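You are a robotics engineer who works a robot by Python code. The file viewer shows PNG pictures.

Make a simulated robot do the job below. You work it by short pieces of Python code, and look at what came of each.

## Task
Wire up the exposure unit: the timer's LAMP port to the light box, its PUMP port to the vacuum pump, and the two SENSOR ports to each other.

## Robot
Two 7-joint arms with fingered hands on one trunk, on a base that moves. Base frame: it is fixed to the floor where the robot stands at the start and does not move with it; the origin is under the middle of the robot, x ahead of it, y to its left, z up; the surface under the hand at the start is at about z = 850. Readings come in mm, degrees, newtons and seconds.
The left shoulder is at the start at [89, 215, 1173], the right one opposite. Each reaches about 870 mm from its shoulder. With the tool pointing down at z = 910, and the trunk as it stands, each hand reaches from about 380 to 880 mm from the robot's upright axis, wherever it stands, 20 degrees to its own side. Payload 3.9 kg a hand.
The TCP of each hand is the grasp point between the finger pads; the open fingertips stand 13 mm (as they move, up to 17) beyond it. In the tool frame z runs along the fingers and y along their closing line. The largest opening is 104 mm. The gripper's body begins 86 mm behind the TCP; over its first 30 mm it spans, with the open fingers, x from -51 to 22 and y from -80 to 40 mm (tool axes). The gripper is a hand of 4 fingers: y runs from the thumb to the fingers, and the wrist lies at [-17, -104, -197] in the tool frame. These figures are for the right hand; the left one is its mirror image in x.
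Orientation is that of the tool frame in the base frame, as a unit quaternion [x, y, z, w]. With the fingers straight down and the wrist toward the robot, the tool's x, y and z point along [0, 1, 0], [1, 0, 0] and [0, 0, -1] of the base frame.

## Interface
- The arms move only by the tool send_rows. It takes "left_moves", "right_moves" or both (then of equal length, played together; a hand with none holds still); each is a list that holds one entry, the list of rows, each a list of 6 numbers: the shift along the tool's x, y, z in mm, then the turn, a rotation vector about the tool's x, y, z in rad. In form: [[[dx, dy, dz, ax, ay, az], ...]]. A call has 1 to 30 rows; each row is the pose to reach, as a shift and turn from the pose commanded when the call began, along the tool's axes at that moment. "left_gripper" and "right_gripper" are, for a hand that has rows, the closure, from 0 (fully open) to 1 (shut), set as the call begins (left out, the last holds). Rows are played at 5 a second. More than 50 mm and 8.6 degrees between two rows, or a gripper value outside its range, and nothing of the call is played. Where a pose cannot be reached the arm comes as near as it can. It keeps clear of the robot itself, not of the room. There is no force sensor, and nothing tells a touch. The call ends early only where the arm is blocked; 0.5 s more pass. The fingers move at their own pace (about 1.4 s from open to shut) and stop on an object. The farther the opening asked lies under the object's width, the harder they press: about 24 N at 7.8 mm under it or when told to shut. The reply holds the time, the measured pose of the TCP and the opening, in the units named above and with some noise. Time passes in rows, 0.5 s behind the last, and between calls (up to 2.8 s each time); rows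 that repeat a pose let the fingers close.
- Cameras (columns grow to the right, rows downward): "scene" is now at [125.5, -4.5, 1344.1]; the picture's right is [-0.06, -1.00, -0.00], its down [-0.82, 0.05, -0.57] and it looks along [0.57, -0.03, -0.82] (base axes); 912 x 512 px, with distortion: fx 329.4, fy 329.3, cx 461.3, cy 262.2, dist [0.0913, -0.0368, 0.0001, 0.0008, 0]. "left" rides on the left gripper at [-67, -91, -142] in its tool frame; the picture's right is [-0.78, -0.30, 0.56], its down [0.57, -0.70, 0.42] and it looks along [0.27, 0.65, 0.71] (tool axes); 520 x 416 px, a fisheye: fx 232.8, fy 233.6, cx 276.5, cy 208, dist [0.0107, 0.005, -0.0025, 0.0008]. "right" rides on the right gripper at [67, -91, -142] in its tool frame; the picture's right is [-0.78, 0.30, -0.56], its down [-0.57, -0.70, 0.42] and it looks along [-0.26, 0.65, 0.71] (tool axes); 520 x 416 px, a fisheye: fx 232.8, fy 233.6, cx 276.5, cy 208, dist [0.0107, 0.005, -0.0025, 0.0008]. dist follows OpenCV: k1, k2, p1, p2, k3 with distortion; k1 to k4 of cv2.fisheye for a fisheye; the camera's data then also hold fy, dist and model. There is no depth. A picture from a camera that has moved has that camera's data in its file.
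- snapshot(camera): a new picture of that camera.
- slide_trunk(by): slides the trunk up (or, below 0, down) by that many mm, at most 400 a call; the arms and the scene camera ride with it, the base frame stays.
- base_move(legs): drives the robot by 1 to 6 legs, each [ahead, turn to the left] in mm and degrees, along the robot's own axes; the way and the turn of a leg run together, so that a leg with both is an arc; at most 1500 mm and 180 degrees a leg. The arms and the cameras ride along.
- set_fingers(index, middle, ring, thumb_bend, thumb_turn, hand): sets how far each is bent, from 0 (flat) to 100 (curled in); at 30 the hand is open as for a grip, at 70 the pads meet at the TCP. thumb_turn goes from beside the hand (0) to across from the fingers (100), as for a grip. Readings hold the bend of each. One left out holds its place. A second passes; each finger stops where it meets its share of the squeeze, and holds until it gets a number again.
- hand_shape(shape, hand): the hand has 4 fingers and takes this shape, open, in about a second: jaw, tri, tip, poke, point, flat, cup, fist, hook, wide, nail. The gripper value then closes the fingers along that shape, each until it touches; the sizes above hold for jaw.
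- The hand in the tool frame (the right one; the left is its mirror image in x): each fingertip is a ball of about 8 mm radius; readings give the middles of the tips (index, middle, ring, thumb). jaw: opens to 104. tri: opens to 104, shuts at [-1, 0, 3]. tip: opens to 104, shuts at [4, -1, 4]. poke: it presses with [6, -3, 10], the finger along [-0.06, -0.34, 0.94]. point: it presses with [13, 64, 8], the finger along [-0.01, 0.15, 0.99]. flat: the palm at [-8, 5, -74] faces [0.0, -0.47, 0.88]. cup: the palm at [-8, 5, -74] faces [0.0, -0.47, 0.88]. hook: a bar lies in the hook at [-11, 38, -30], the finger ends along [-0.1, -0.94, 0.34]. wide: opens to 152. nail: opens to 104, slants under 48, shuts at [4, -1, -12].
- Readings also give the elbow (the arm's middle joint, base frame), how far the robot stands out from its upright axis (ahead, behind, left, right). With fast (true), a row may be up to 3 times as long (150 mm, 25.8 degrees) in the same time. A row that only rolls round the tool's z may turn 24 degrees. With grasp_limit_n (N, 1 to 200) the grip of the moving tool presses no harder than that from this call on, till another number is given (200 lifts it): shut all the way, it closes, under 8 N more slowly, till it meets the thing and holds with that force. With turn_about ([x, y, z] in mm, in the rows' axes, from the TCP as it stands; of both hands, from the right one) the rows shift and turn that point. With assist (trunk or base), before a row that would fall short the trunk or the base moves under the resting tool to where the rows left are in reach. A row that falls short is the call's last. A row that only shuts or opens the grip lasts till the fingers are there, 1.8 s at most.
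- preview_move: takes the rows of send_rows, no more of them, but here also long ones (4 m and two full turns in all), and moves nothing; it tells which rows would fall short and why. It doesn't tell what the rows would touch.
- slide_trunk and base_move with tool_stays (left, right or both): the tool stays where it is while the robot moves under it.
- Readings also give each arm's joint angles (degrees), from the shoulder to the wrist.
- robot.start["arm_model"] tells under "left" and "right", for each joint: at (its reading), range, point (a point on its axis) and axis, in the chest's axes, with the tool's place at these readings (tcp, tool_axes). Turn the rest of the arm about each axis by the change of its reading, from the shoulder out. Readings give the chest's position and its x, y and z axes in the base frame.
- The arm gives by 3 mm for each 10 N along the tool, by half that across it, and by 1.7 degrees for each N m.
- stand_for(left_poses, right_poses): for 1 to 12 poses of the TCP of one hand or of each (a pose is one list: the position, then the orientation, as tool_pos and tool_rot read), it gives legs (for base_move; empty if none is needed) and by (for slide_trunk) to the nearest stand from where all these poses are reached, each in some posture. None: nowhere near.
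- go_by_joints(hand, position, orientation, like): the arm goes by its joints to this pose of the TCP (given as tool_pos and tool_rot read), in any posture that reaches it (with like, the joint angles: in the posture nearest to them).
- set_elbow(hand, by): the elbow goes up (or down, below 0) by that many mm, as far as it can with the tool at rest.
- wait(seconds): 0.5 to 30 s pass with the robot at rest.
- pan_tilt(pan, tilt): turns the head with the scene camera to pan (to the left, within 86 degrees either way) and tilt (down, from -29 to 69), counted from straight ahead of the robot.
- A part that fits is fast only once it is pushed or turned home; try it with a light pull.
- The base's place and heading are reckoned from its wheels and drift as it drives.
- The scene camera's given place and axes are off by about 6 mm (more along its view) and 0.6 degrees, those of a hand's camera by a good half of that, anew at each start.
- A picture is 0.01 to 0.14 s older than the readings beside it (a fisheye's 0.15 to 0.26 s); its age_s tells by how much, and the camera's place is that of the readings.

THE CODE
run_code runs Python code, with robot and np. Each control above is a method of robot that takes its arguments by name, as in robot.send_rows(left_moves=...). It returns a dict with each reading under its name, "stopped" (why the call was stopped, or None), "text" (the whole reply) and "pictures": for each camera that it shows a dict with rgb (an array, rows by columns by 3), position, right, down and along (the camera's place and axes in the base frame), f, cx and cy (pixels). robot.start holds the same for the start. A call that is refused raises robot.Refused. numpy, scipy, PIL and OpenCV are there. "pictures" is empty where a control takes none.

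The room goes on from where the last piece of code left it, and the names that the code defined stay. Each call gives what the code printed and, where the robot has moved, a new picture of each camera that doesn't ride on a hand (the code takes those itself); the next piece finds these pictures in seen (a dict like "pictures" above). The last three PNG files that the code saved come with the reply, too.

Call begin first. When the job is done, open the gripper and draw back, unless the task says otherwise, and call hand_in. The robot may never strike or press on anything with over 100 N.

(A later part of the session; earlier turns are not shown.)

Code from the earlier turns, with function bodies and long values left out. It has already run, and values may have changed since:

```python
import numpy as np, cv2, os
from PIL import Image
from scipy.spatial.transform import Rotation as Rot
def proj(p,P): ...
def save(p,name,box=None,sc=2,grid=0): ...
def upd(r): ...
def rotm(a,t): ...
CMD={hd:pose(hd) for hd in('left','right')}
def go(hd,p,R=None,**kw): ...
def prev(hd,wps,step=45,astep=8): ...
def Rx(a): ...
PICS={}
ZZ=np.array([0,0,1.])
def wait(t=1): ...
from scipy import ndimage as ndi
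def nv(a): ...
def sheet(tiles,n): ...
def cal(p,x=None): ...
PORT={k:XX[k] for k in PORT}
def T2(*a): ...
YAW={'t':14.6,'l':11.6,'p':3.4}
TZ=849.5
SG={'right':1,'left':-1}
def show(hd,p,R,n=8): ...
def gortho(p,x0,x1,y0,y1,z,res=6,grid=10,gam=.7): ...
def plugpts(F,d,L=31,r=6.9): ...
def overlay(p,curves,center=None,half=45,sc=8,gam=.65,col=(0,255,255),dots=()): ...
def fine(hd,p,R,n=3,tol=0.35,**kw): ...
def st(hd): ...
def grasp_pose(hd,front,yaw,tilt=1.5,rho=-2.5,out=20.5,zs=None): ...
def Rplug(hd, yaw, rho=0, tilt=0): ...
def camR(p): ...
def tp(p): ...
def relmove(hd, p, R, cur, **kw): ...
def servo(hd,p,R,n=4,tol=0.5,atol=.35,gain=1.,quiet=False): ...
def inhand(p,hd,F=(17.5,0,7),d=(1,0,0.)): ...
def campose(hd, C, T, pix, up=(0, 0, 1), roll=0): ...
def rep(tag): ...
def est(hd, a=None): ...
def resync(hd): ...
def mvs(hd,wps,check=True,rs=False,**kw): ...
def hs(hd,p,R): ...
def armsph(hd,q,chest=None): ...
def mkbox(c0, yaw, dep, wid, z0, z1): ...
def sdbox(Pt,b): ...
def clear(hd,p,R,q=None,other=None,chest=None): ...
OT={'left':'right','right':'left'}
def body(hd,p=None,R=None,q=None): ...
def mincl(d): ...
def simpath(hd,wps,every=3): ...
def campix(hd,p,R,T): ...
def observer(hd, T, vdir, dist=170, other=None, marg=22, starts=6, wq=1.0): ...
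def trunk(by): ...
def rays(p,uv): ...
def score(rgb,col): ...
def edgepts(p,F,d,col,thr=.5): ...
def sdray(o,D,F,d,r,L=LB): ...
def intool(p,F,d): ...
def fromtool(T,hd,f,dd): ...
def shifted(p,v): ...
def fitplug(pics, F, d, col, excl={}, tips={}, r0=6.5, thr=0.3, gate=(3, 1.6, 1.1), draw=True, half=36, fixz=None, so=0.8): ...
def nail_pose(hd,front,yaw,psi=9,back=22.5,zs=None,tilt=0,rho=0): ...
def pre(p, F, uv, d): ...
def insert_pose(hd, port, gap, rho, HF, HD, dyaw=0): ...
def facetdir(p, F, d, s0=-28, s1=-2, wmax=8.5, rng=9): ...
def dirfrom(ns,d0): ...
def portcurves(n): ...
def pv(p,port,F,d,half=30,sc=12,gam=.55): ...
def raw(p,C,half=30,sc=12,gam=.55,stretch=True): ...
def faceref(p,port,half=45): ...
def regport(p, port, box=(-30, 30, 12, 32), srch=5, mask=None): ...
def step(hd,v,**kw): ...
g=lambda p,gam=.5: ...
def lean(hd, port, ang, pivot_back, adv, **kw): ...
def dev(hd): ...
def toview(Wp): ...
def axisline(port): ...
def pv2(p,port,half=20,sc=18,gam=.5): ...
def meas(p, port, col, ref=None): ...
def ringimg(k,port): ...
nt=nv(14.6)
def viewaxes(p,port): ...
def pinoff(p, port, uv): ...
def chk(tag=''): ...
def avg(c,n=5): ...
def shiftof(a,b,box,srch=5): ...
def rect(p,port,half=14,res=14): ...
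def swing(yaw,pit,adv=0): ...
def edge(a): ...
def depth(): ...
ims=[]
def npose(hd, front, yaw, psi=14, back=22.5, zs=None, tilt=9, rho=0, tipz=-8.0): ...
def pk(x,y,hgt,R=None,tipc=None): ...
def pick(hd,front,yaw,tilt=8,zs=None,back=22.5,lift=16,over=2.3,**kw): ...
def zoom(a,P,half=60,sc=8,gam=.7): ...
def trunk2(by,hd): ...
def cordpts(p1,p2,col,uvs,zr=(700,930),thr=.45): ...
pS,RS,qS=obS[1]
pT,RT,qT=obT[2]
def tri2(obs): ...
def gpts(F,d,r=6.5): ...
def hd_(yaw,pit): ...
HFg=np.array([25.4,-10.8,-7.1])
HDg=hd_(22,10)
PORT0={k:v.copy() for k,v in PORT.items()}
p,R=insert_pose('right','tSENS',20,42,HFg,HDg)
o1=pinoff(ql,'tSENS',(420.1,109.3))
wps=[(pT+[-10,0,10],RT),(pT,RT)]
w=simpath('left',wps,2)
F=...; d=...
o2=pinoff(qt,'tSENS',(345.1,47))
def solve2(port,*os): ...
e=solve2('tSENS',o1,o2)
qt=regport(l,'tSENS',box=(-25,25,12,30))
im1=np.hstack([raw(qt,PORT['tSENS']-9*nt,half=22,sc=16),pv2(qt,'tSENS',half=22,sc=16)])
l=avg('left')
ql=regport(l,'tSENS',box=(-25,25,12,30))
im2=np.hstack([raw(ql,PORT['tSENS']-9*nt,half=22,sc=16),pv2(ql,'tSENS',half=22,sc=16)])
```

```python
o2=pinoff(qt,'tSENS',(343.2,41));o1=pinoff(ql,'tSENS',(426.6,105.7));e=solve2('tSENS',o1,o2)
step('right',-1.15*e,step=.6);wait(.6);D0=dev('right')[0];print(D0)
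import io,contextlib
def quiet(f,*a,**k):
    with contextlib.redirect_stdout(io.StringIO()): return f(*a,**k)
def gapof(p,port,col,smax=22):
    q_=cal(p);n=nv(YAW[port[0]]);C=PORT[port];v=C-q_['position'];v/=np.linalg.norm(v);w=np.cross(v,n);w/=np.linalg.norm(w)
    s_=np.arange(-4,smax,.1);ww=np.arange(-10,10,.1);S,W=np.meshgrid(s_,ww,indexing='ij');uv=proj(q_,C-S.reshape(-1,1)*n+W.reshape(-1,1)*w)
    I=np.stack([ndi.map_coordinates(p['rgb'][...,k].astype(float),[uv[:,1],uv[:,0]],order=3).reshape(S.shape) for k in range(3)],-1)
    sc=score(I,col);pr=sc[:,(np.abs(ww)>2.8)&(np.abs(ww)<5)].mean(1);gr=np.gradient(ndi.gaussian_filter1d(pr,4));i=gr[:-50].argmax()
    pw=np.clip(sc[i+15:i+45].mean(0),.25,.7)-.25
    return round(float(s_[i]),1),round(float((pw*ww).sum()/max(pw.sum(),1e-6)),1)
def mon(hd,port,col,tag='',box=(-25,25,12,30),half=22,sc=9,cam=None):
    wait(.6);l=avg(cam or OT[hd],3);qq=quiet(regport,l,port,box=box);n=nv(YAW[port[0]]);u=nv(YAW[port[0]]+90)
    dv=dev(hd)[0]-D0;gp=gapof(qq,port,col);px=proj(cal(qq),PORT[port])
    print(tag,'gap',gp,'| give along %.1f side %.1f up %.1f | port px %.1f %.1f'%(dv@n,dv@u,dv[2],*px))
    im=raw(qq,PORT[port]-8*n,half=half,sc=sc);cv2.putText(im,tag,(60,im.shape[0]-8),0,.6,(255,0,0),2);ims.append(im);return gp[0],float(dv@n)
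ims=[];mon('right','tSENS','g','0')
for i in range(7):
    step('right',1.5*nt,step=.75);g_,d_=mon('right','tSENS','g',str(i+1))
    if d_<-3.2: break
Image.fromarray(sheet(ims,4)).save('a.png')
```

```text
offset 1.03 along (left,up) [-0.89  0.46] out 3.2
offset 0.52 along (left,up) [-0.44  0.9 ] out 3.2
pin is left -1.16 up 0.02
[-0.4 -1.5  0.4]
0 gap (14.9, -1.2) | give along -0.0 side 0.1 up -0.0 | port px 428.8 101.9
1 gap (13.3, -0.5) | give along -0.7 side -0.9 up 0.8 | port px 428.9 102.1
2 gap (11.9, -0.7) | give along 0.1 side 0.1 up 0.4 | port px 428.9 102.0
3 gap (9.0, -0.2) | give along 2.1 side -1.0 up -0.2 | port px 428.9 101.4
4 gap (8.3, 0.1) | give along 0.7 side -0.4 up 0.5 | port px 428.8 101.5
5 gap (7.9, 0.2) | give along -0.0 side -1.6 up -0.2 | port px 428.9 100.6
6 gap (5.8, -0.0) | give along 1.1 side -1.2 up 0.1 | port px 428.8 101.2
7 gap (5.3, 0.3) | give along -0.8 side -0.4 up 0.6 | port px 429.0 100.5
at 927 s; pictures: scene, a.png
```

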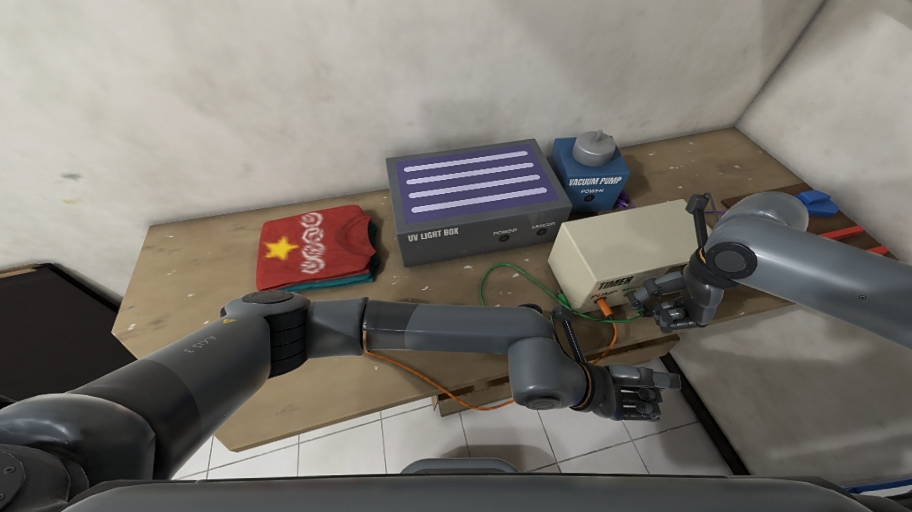

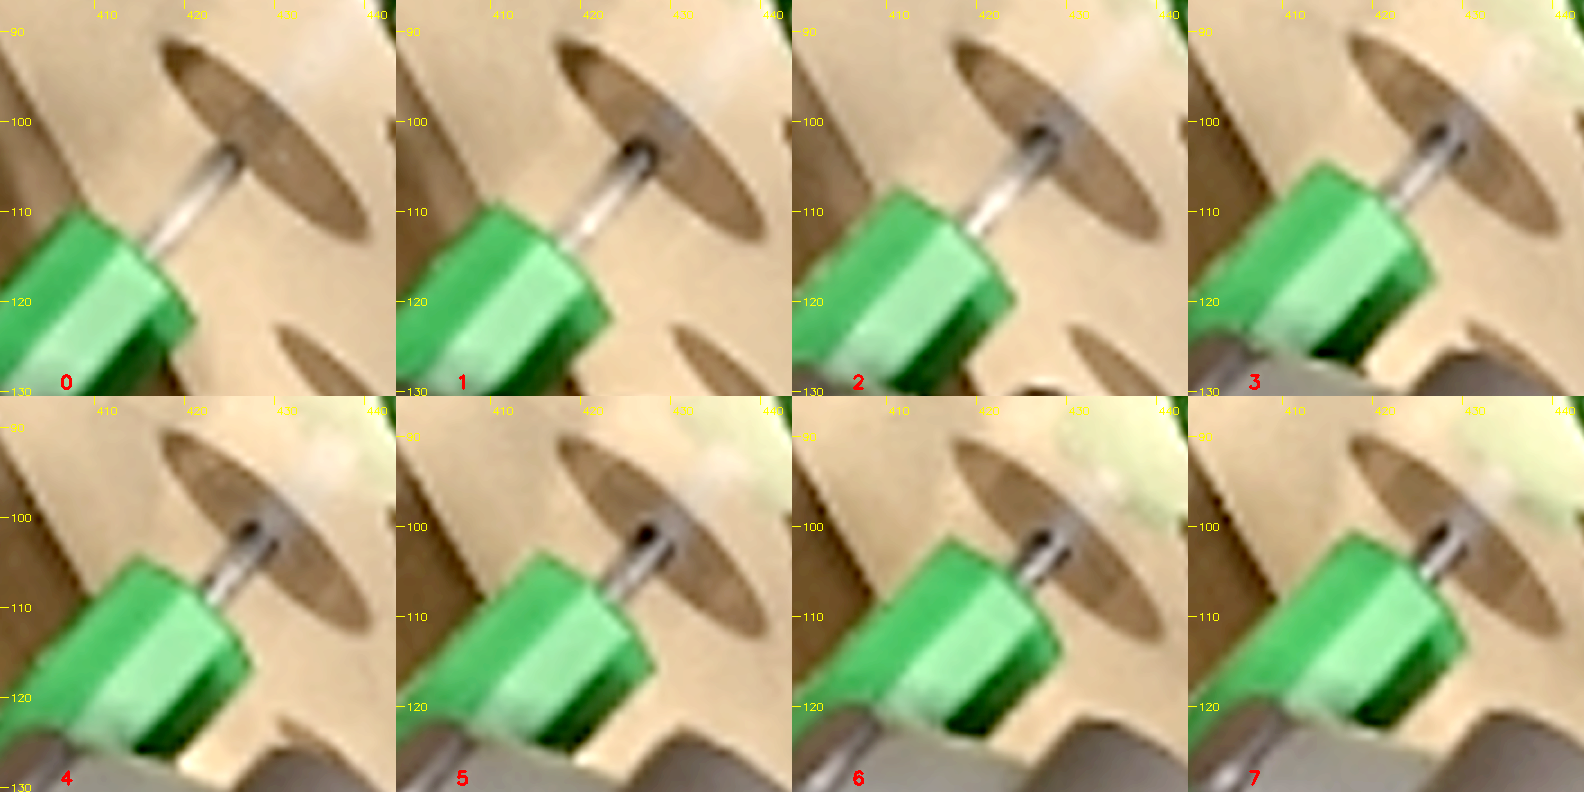

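```python
def leanp(hd,ang,F,d,back=22,adv=0*ZZ):
    # turn the hand about its pinch line; the plug (F,d in tool axes) stays
    p,R=CMD[hd];Fw,dw=fromtool((p,R),hd,F,d);Pv=Fw-back*dw;ax=np.cross(R[:,2],dw);ax/=np.linalg.norm(ax)
    Q=rotm(ax,np.radians(ang))
    if (Q@-R[:,2])@dw>(-R[:,2])@dw and ang>0 or (Q@-R[:,2])@dw<(-R[:,2])@dw and ang<0: Q=Q.T
    p2,R2=Pv+Q@(p-Pv),Q@R;go(hd,p2+adv,R2,verbose=False,step=.8,astep=.7);m=np.array([SG[hd],1,1])
    return m*(R2.T@(Fw-p2)),m*(R2.T@dw)
ims=[]
HFg2,HDg2=leanp('right',5,HFg,HDg);print(HFg2,HDg2);mon('right','tSENS','g','lean')
go('right',CMD['right'][0],hold=2,grip=1.0,grasp_limit_n=20,verbose=False)
for i in range(7):
    step('right',1.3*nt,step=.65);g_,d_=mon('right','tSENS','g',str(i+1))
    if d_<-3.2: break
Image.fromarray(sheet(ims,4)).save('a.png');save(avg('left'),'b.png',box=(340,40,520,260),sc=5)
```

```text
[ 25.  -10.6  -5.2] [ 0.9 -0.4  0.3]
lean gap (5.0, 0.1) | give along -0.7 side -0.5 up -0.2 | port px 428.9 100.8
1 gap (4.9, 0.2) | give along -1.0 side -0.2 up -0.1 | port px 429.1 100.3
2 gap (4.9, 0.4) | give along -2.0 side -0.6 up 0.1 | port px 429.1 100.1
3 gap (4.2, 0.2) | give along -2.1 side -0.8 up 0.2 | port px 429.4 100.0
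4 gap (3.6, -0.1) | give along -2.9 side -1.8 up -0.5 | port px 429.4 99.9
5 gap (2.7, 0.1) | give along -2.6 side -1.3 up -1.6 | port px 429.3 99.7
6 gap (2.1, -0.0) | give along -4.3 side -1.1 up -0.8 | port px 429.5 99.5
at 937 s; pictures: scene, a.png, b.png
```

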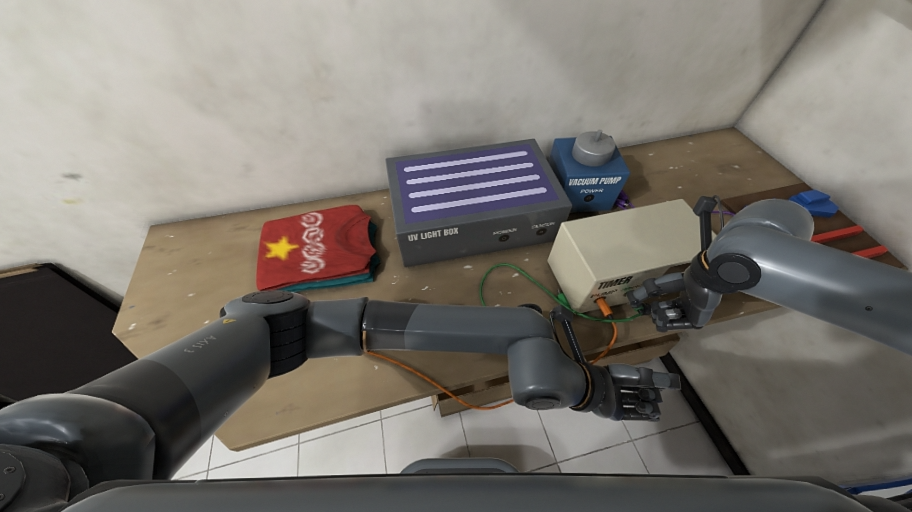

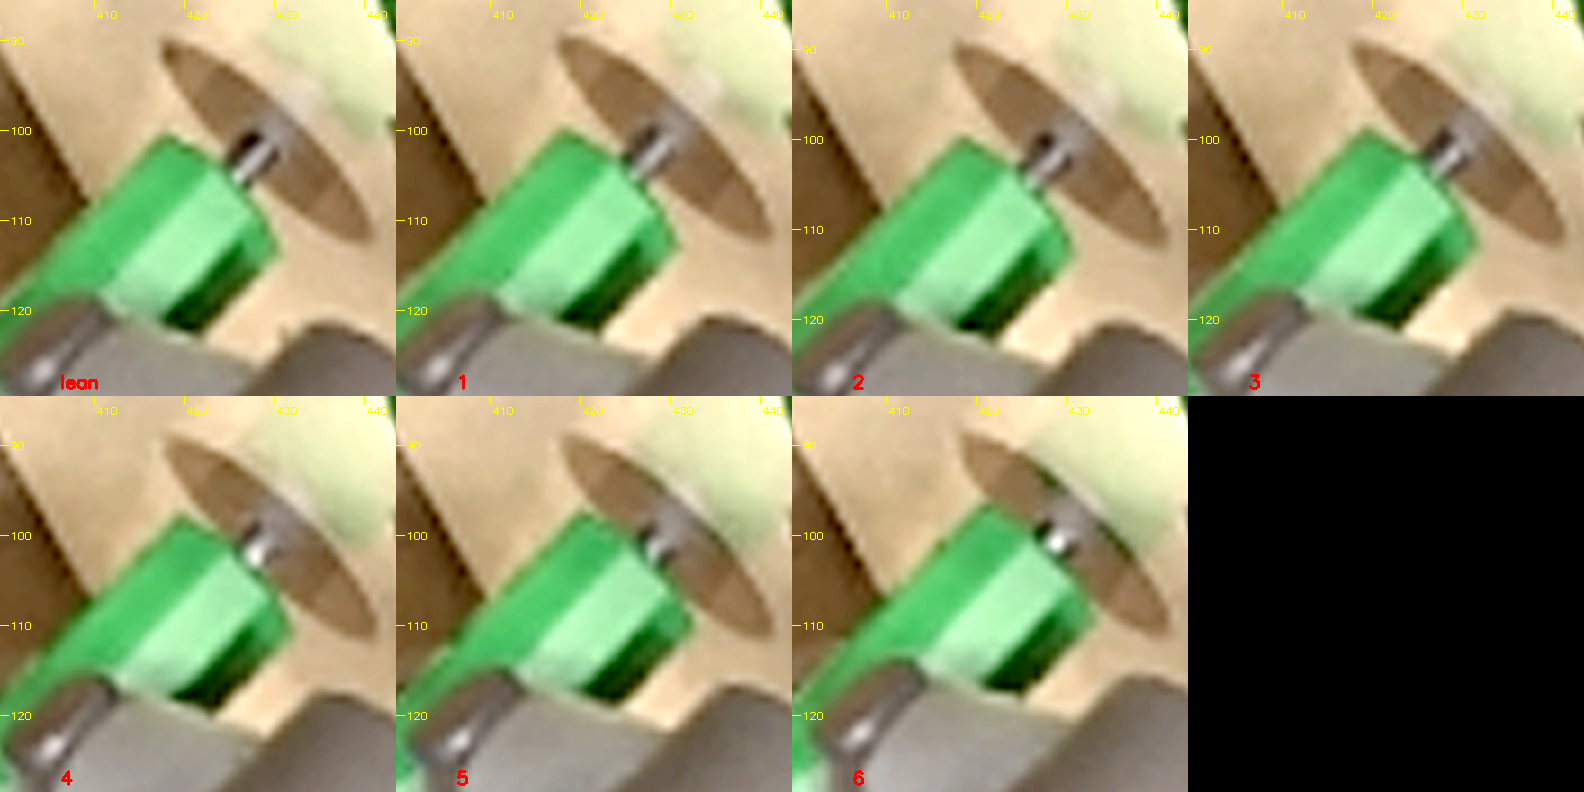

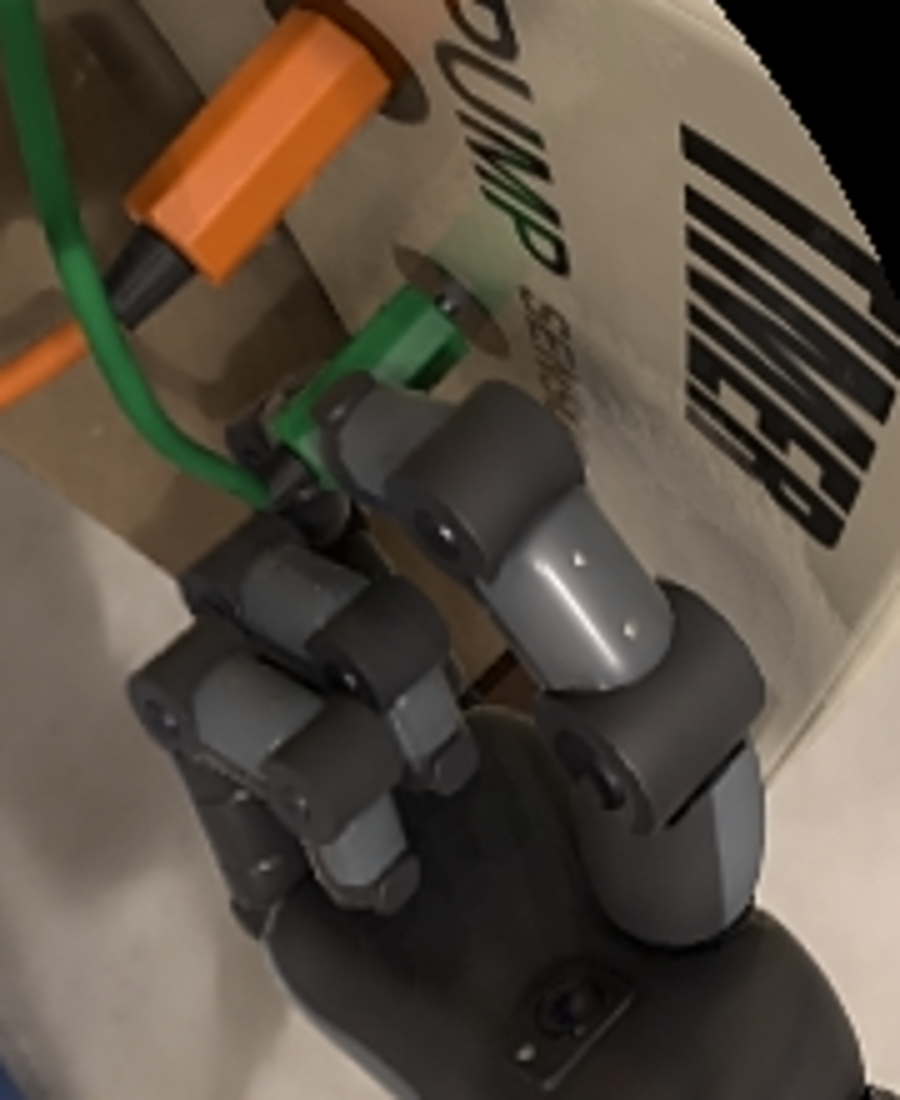

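```python
def wiggle(hd,port,col,seq,target=-4.2,stop=-.6,amp=2.,**kw):
    p0,R0=CMD[hd];n=nv(YAW[port[0]]);u=nv(YAW[port[0]]+90);Pv=PORT[port]+4*n;adv=0
    for y_,p_ in seq:
        Q=rotm(ZZ,np.radians(y_*amp))@rotm(u,-np.radians(p_*amp));go(hd,Pv+Q@(p0-Pv)+adv*n,Q@R0,verbose=False,step=.6,astep=.7)
        g_,d_=mon(hd,port,col,'y%g p%g'%(y_*amp,p_*amp),**kw)
        if g_<stop: break
        if d_>target: adv+=min(1.,d_-target+.2)
    go(hd,p0+adv*n,R0,verbose=False,step=.6,astep=.7);return mon(hd,port,col,'centre',**kw)
ims=[];SEQ=[(1,0),(0,1),(-1,0),(0,-1)]
wiggle('right','tSENS','g',SEQ+SEQ[:3],stop=-1.2)
Image.fromarray(sheet(ims,4)).save('a.png')
```

```text
y2 p0 gap (-2.5, 0.1) | give along -1.8 side -0.4 up 0.1 | port px 429.7 100.2
centre gap (-2.5, -0.1) | give along -3.0 side -0.9 up -0.7 | port px 429.7 100.3
at 939 s; pictures: scene, a.png
```

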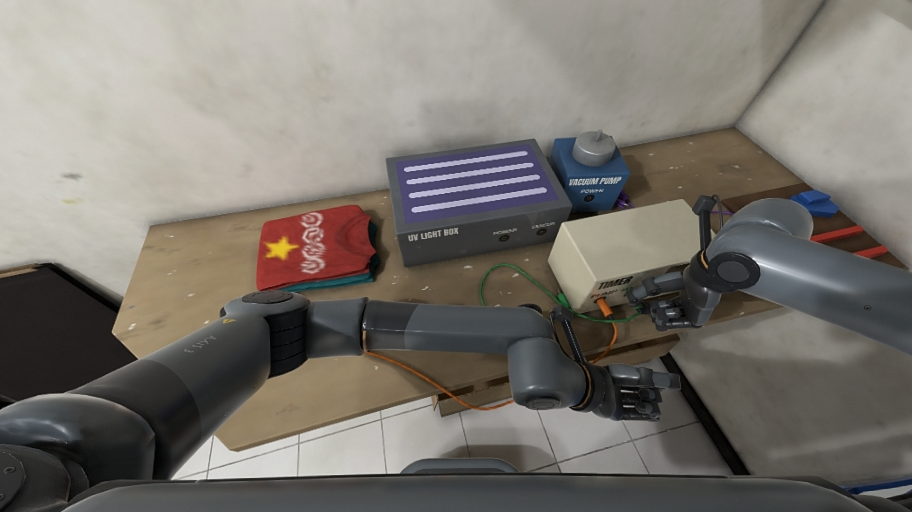

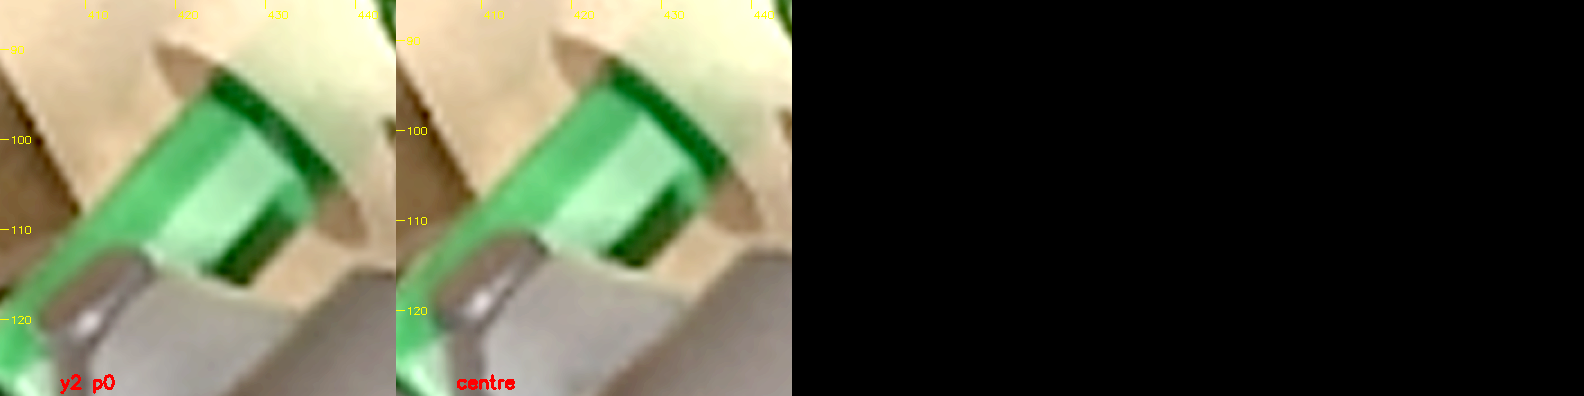

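```python
ims=[]
step('right',1.2*nt,step=.6);mon('right','tSENS','g','push')
wiggle('right','tSENS','g',[(-.7,0),(0,.7)],stop=-9,target=-3.5)
for dx in(-2.5,-2,-1):
    step('right',dx*nt,step=.6);g_,d_=mon('right','tSENS','g','back')
    if d_>.9:break
step('right',-min(d_,1.5)*nt*-1 if d_>0 else 0*nt,step=.6)
go('right',CMD['right'][0],hold=5,grip=0.78,verbose=False);mon('right','tSENS','g','open')
Image.fromarray(sheet(ims,4)).save('a.png')
```

```text
push gap (-2.5, -0.1) | give along -4.0 side -0.8 up -0.3 | port px 429.8 99.9
y-1.4 p0 gap (-2.5, 0.1) | give along -2.7 side -1.2 up 0.2 | port px 429.7 99.8
y0 p1.4 gap (-2.4, -0.0) | give along -3.0 side -1.5 up 0.3 | port px 429.8 99.9
centre gap (-2.6, 0.4) | give along -3.3 side -1.2 up -0.1 | port px 429.5 99.7
back gap (-2.6, 0.5) | give along -0.9 side -0.9 up 0.1 | port px 429.3 100.8
back gap (-2.5, 0.5) | give along 0.9 side -1.2 up 0.4 | port px 429.1 101.0
open gap (-2.3, -0.0) | give along 1.3 side 0.1 up 0.1 | port px 429.2 101.6
at 951 s; pictures: scene, a.png
```

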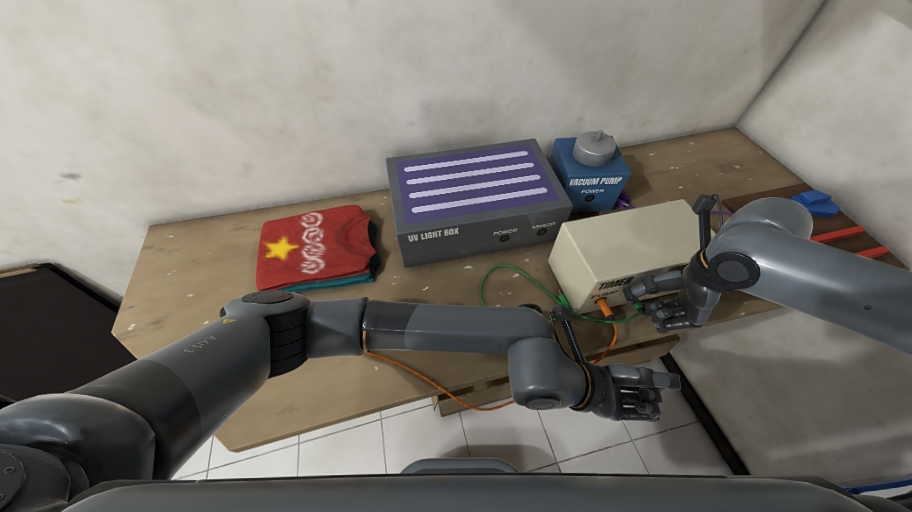

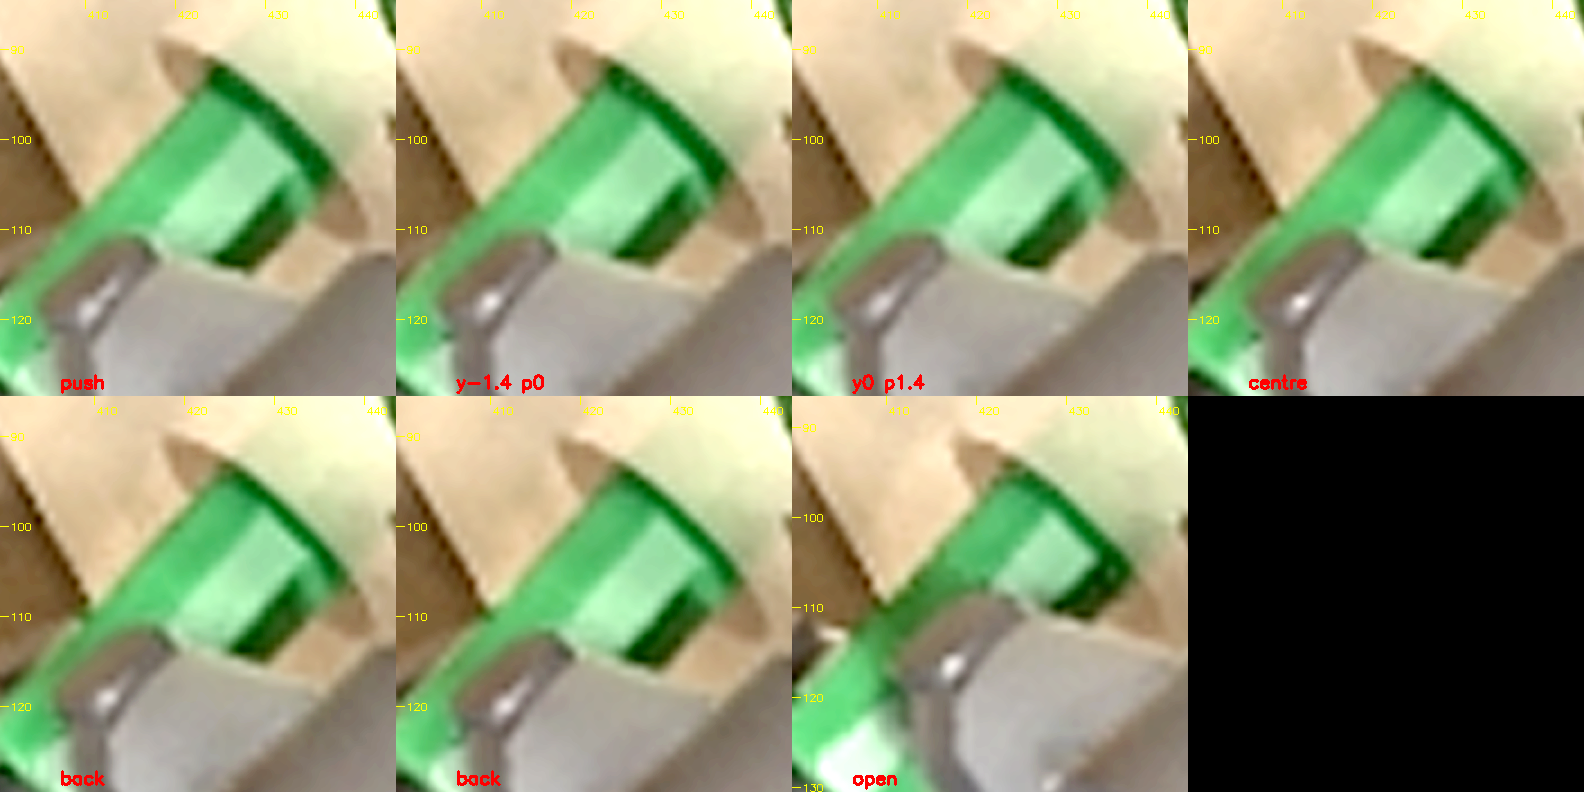

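```python
def letgo(hd,port,far=45):
    p,R=CMD[hd];n=nv(YAW[port[0]])
    mvs(hd,[(p-3*n,None),(p-5*n-15*R[:,2],None),(p-20*n-far*R[:,2],None)],step=4,verbose=False)
letgo('right','tSENS');wait(.6);l=avg('left');PICS['w6']=l;ql=regport(l,'tSENS',box=(-25,25,12,30))
Image.fromarray(np.hstack([raw(ql,PORT['tSENS']-10*nt,half=28,sc=13),raw(ql,PORT['tPUMP']-10*nt,half=42,sc=9)[:728,:728]])).save('a.png')
p,R=CMD['right'];wps=[(p+[-10,-30,70],None),(np.array([470,-470,1070.]),Rplug('right',70,15,5))];w=simpath('right',wps,3);prev('right',wps)
```

```text
port px [428.89 102.05] shift [-1.4   0.15] ncc 0.76
[ 368. -346.  946.] 0.0 [-36.  84.  24. 135.  89. -82. 133.] el [  21. -510. 1208.] ('timer', 8, 38)
[ 372. -375. 1000.] 0.0 [-38.  83.  36. 133.  94. -91. 123.] el [  14. -509. 1211.] ('timer', 6, 54)
[ 401. -404. 1021.] 0.0 [-33.  87.  34. 128.  89. -89. 100.] el [  34. -512. 1223.] ('timer', 6, 41)
[ 431. -432. 1042.] 0.0 [-28.  89.  31. 123.  85. -85.  76.] el [  48. -513. 1229.] ('timer', 10, 51)
[ 460. -461. 1063.] 0.0 [-22.  90.  28. 117.  83. -79.  51.] el [  60. -513. 1230.] ('shelf', 0, 52)
[ 470. -470. 1070.] 0.0 [-20.  90.  27. 115.  83. -77.  43.] el [  64. -513. 1230.] ('shelf', 0, 42)
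worst ('timer', 8, 38)
every row is in reach
right fingertips at the last pose, as now bent (base frame): [[495.0, -471.0, 1078.0], [474.0, -488.0, 1115.0], [466.0, -506.0, 1122.0], [455.0, -466.0, 1089.0]]
at 955 s; pictures: scene, a.png
```

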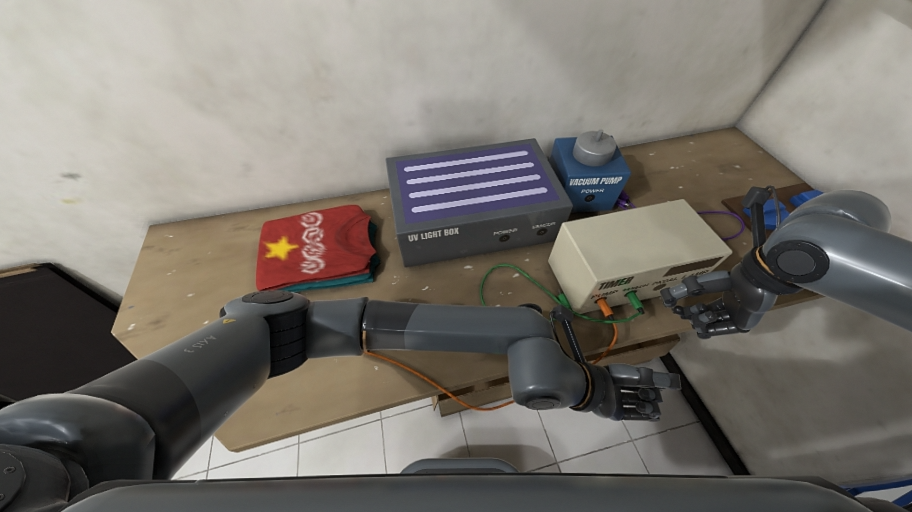

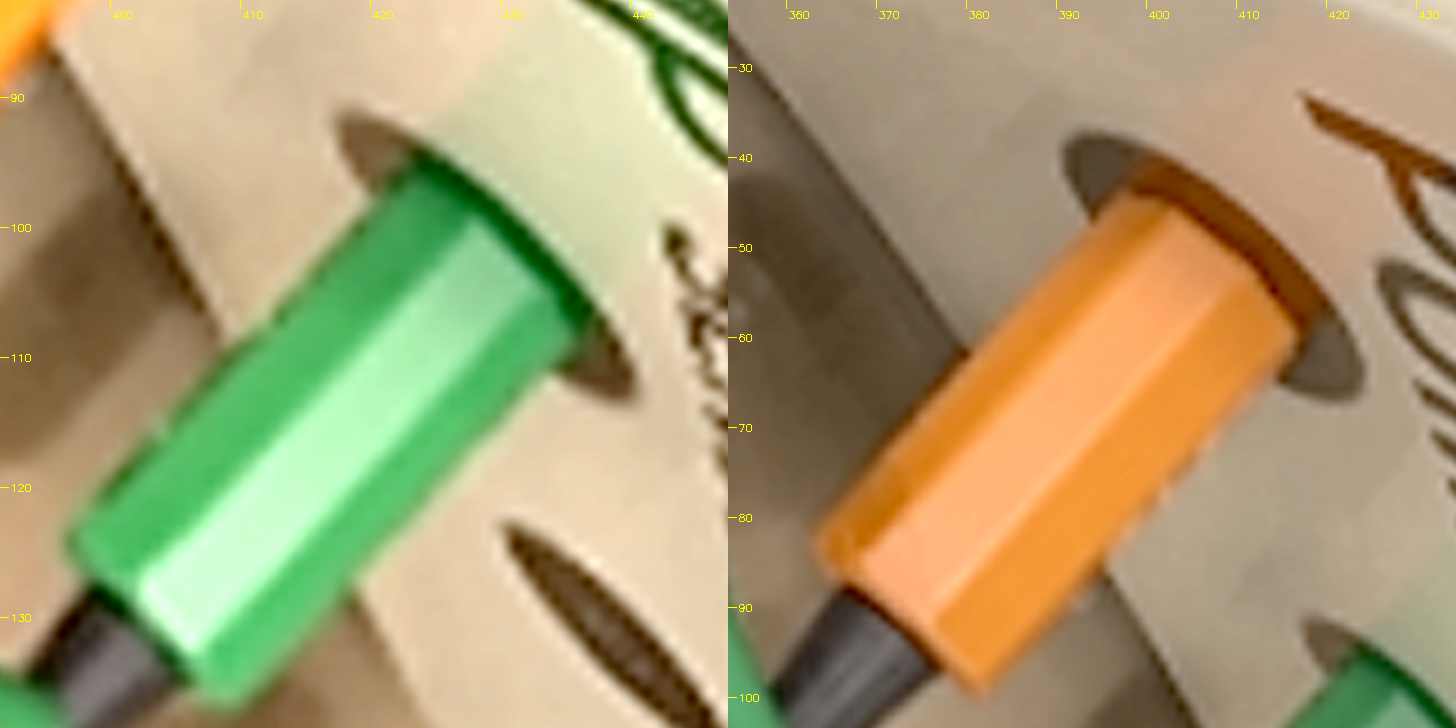

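```python
mvs('right',wps,step=20);resync('left')
p,R=CMD['left'];RL=Rplug('left',-80,0,3)
wps=[(p+[0,40,70],None),(np.array([330,-170,1040.]),Rot.from_matrix([R,RL]).mean().as_matrix()),(np.array([440,-40,990.]),RL)]
w=simpath('left',wps,3);prev('left',wps)
if w[2]>15:
    mvs('left',wps,step=20);upd(robot.hand_shape(shape='tip',hand='left'));wait(1);go('left',CMD['left'][0],hold=8,grip=0.97,grasp_limit_n=8,verbose=False);wait(1.5);st('left')
    l=avg('left');PICS['x1']=l;save(l,'a.png');Image.fromarray(gortho(l,300,560,-260,60,TZ+3,res=4,grid=20)).save('b.png')
```

```text
right at [ 474.  -471.5 1070.5] err [ 4.  -1.5  0.5] 0.32 w 24.3 q [-30.2  96.5  33.7 113.7  88.1 -71.2  42.8] el [62.1, -509.8, 1264.1]
[ 257. -300.  934.] 0.0 [  33.   15.  -72.  101. -127.   33.  -22.] el [246. 255. 984.] ('table', 3, 58)
[ 266. -260.  988.] 0.0 [  50.   25.  -72.  113. -123.   38.  -10.] el [ 313.  285. 1055.] ('table', 3, 87)
[ 294. -222. 1010.] 0.0 [  80.   34.  -82.  115. -103.   39.  -17.] el [ 372.  285. 1205.] ('timer', 6, 74)
[ 321. -183. 1033.] 0.0 [ 92.  38. -82. 114. -93.  52. -33.] el [ 371.  286. 1273.] ('timer', 6, 72)
[ 358. -138. 1028.] 0.0 [101.  40. -86. 113. -92.  62. -47.] el [ 363.  282. 1319.] ('timer', 10, 88)
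[ 399.  -89. 1009.] 0.0 [107.  40. -93. 113. -99.  68. -57.] el [ 355.  273. 1348.] ('light', 4, 100)
[440. -40. 990.] 0.0 [ 113.   39. -100.  115. -110.   72.  -64.] el [ 350.  258. 1367.] ('light', 4, 64)
worst ('table', 3, 58)
every row is in reach
left fingertips at the last pose, as now bent (base frame): [[460.0, -46.0, 1001.0], [435.0, -28.0, 1033.0], [428.0, -10.0, 1041.0], [421.0, -45.0, 1002.0]]
left at [442.7 -40.9 987.4] err [ 2.7 -0.9 -2.6] 0.39 w 23.1 q [  99.3   40.4  -88.9  114.8 -118.    81.2  -69. ] el [361.2, 285.8, 1312.9]
left [442.6 -41.4 987.4] w 3.3 [[-6.9, 10.1, 4.7], [10.7, -2.4, -46.1], [30.9, -6.8, -53.7], [0.1, -10.5, 2.8]] [69.0, 93.0, 95.0, 69.0, 100.0]
at 975 s; pictures: scene, a.png, b.png
```

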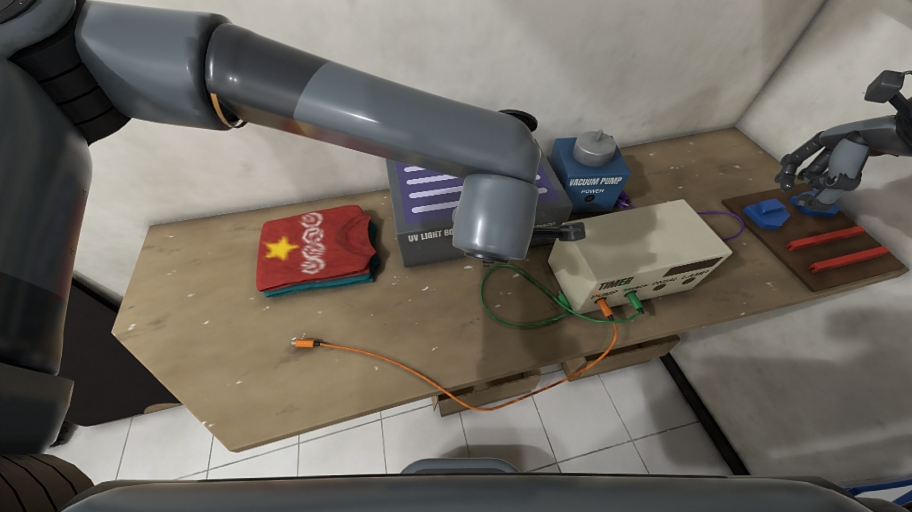

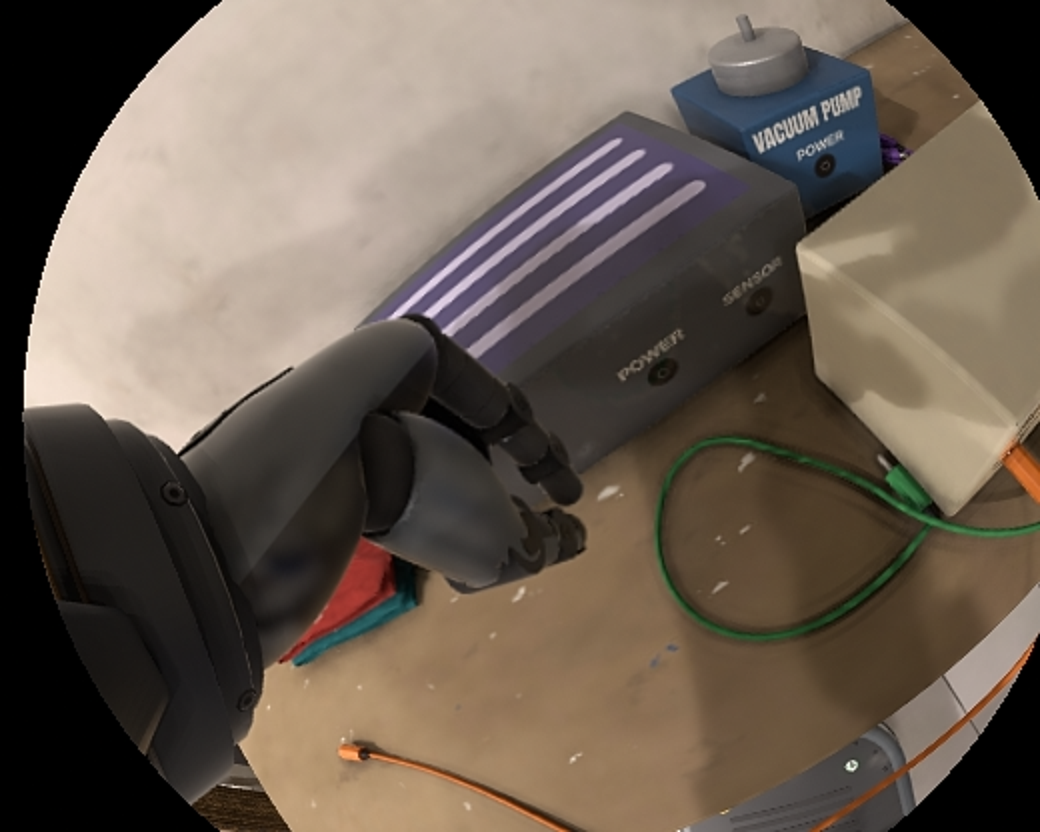

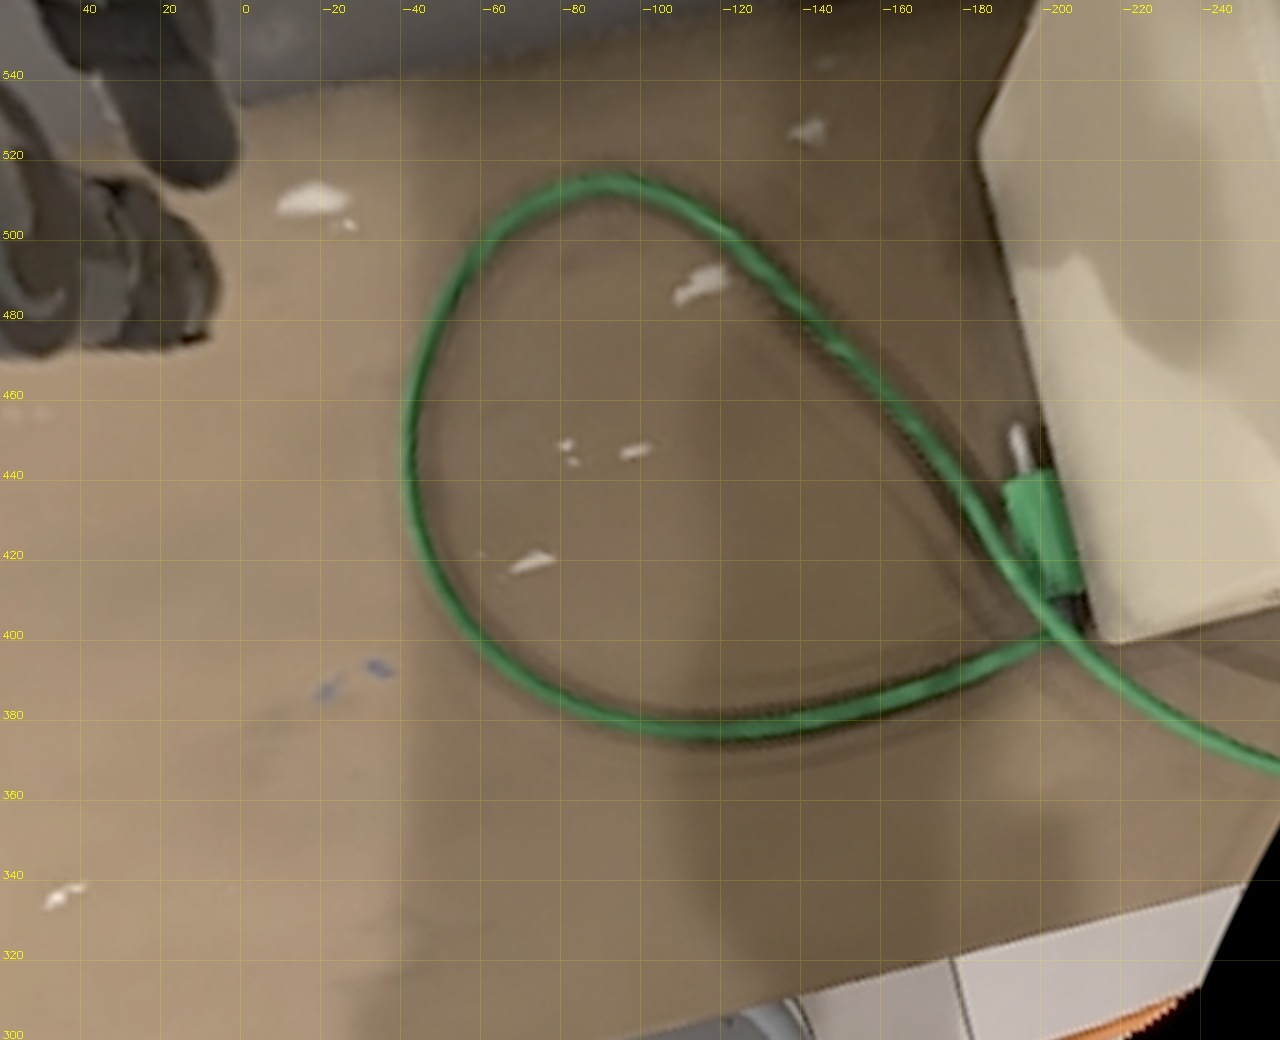

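```python
go('left',CMD['left'][0],hold=5,grip=0.82,verbose=False);wait(.8);st('left');resync('left')
Rc=Rplug('left',-80,0,2);off=Rc@np.array([-4,-.5,3.7])
def cp(x,y,hh,R=Rc): return (np.array([x,y,TZ+8+hh])-R@np.array([-4,-.5,3.7]),R)
print(mincl({k:v for k,v in clear('left',*cp(378.5,-125,0)).items() if k!='table'}))
mvs('left',[cp(385,-110,60),cp(378.5,-125,14)],step=15);wait(.8);l=avg('left',3);resync('left')
Image.fromarray(gortho(l,340,440,-200,-70,TZ+2,res=7,grid=10)).save('a.png')
mvs('left',[cp(378.5,-125,-1.2)],step=3);print(dev('left'))
go('left',CMD['left'][0],hold=6,grip=1.0,grasp_limit_n=8,verbose=False);wait(1);st('left')
l=avg('left',3);Image.fromarray(zoom(l,[378,-125,853],half=50,sc=8)).save('b.png')
```

```text
left [442.6 -41.4 987.5] w 18.4 [[-7.9, 16.2, 3.6], [10.7, -2.4, -46.1], [30.9, -6.8, -53.7], [-0.1, -17.6, 2.9]] [63.0, 93.0, 95.0, 64.0, 100.0]
('timer', 3, 76)
left at [ 377.3 -121.   877.8] err [-1.  -0.2  2.7] 0.05 w 18.4 q [  93.    13.3  -95.5  101.9 -126.6   85.2  -54.4] el [374.8, 164.5, 1235.0]
left at [ 378.2 -120.7  862.8] err [-0.1  0.1  2.9] 0.34 w 18.9 q [  91.8   12.3  -96.9  100.5 -128.    84.   -53.9] el [376.5, 166.2, 1232.3]
(array([-0.6,  0.4,  2.8]), array([-0.3,  0.1, -0.2]))
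left [ 376.6 -122.2  864.3] w 0.0 [[-6.9, 1.6, 3.2], [11.3, -1.7, -58.2], [29.5, -4.4, -64.1], [2.1, -4.5, 4.0]] [71.0, 100.0, 100.0, 70.0, 100.0]
at 987 s; pictures: scene, a.png, b.png
```

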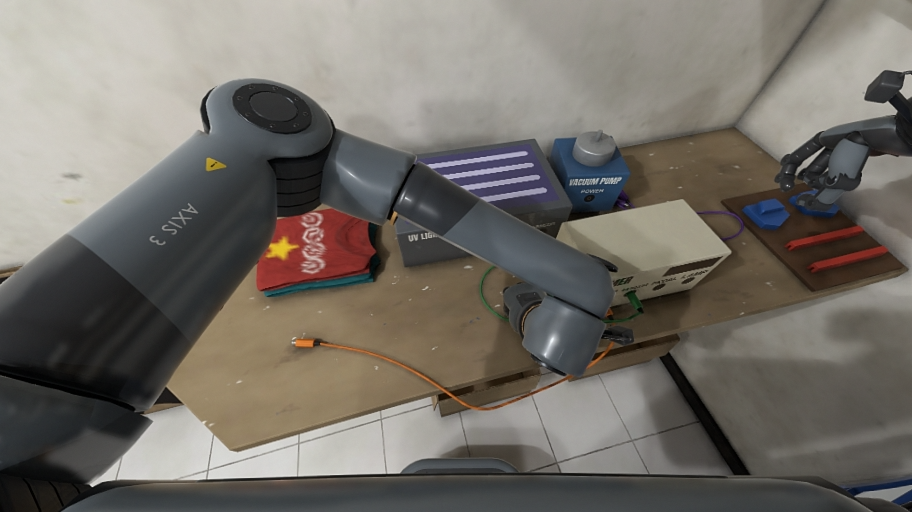

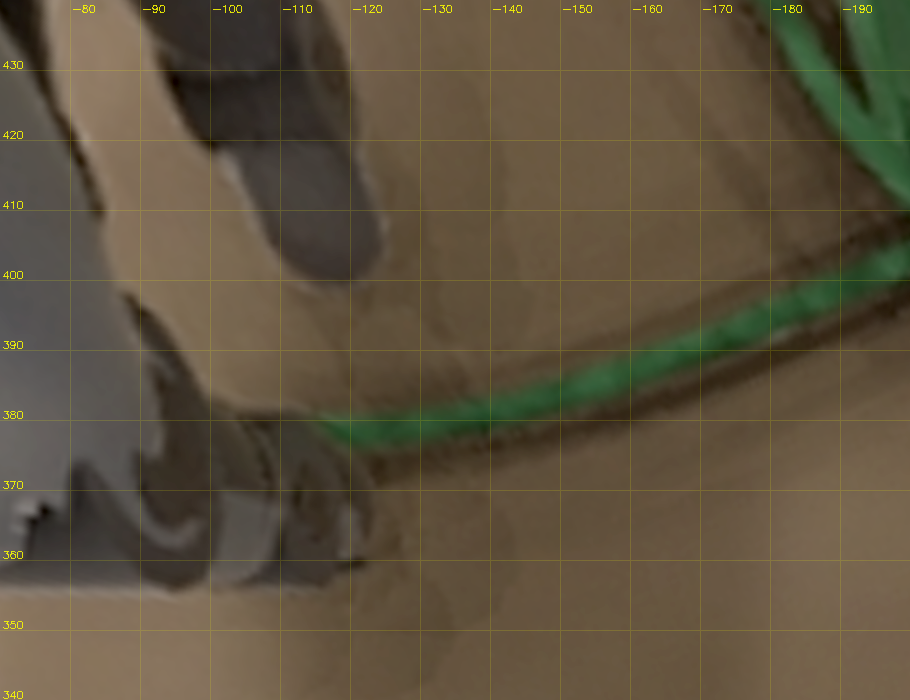

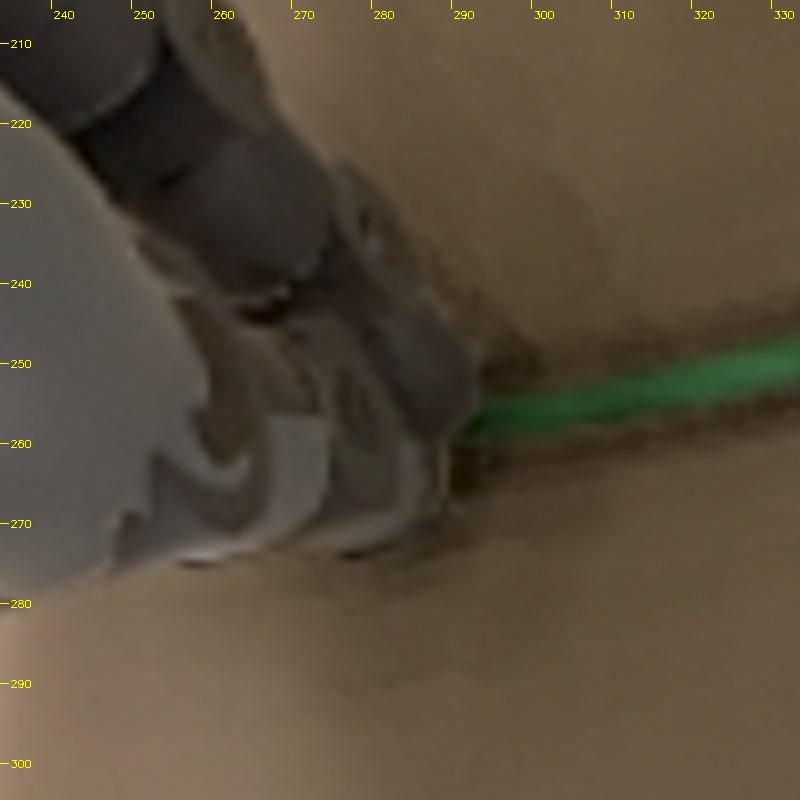

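```python
step('left',[0,0,1.5]);step('left',[-1,30,0],step=3);wait(.5);print(dev('left'));l=avg('left',3)
Image.fromarray(gortho(l,330,530,-240,-20,TZ+3,res=4,grid=20)).save('a.png')
```

```text
(array([ 0. , -0.7,  1.1]), array([-0.4, -0.1, -0.2]))
at 991 s; pictures: scene, a.png
```

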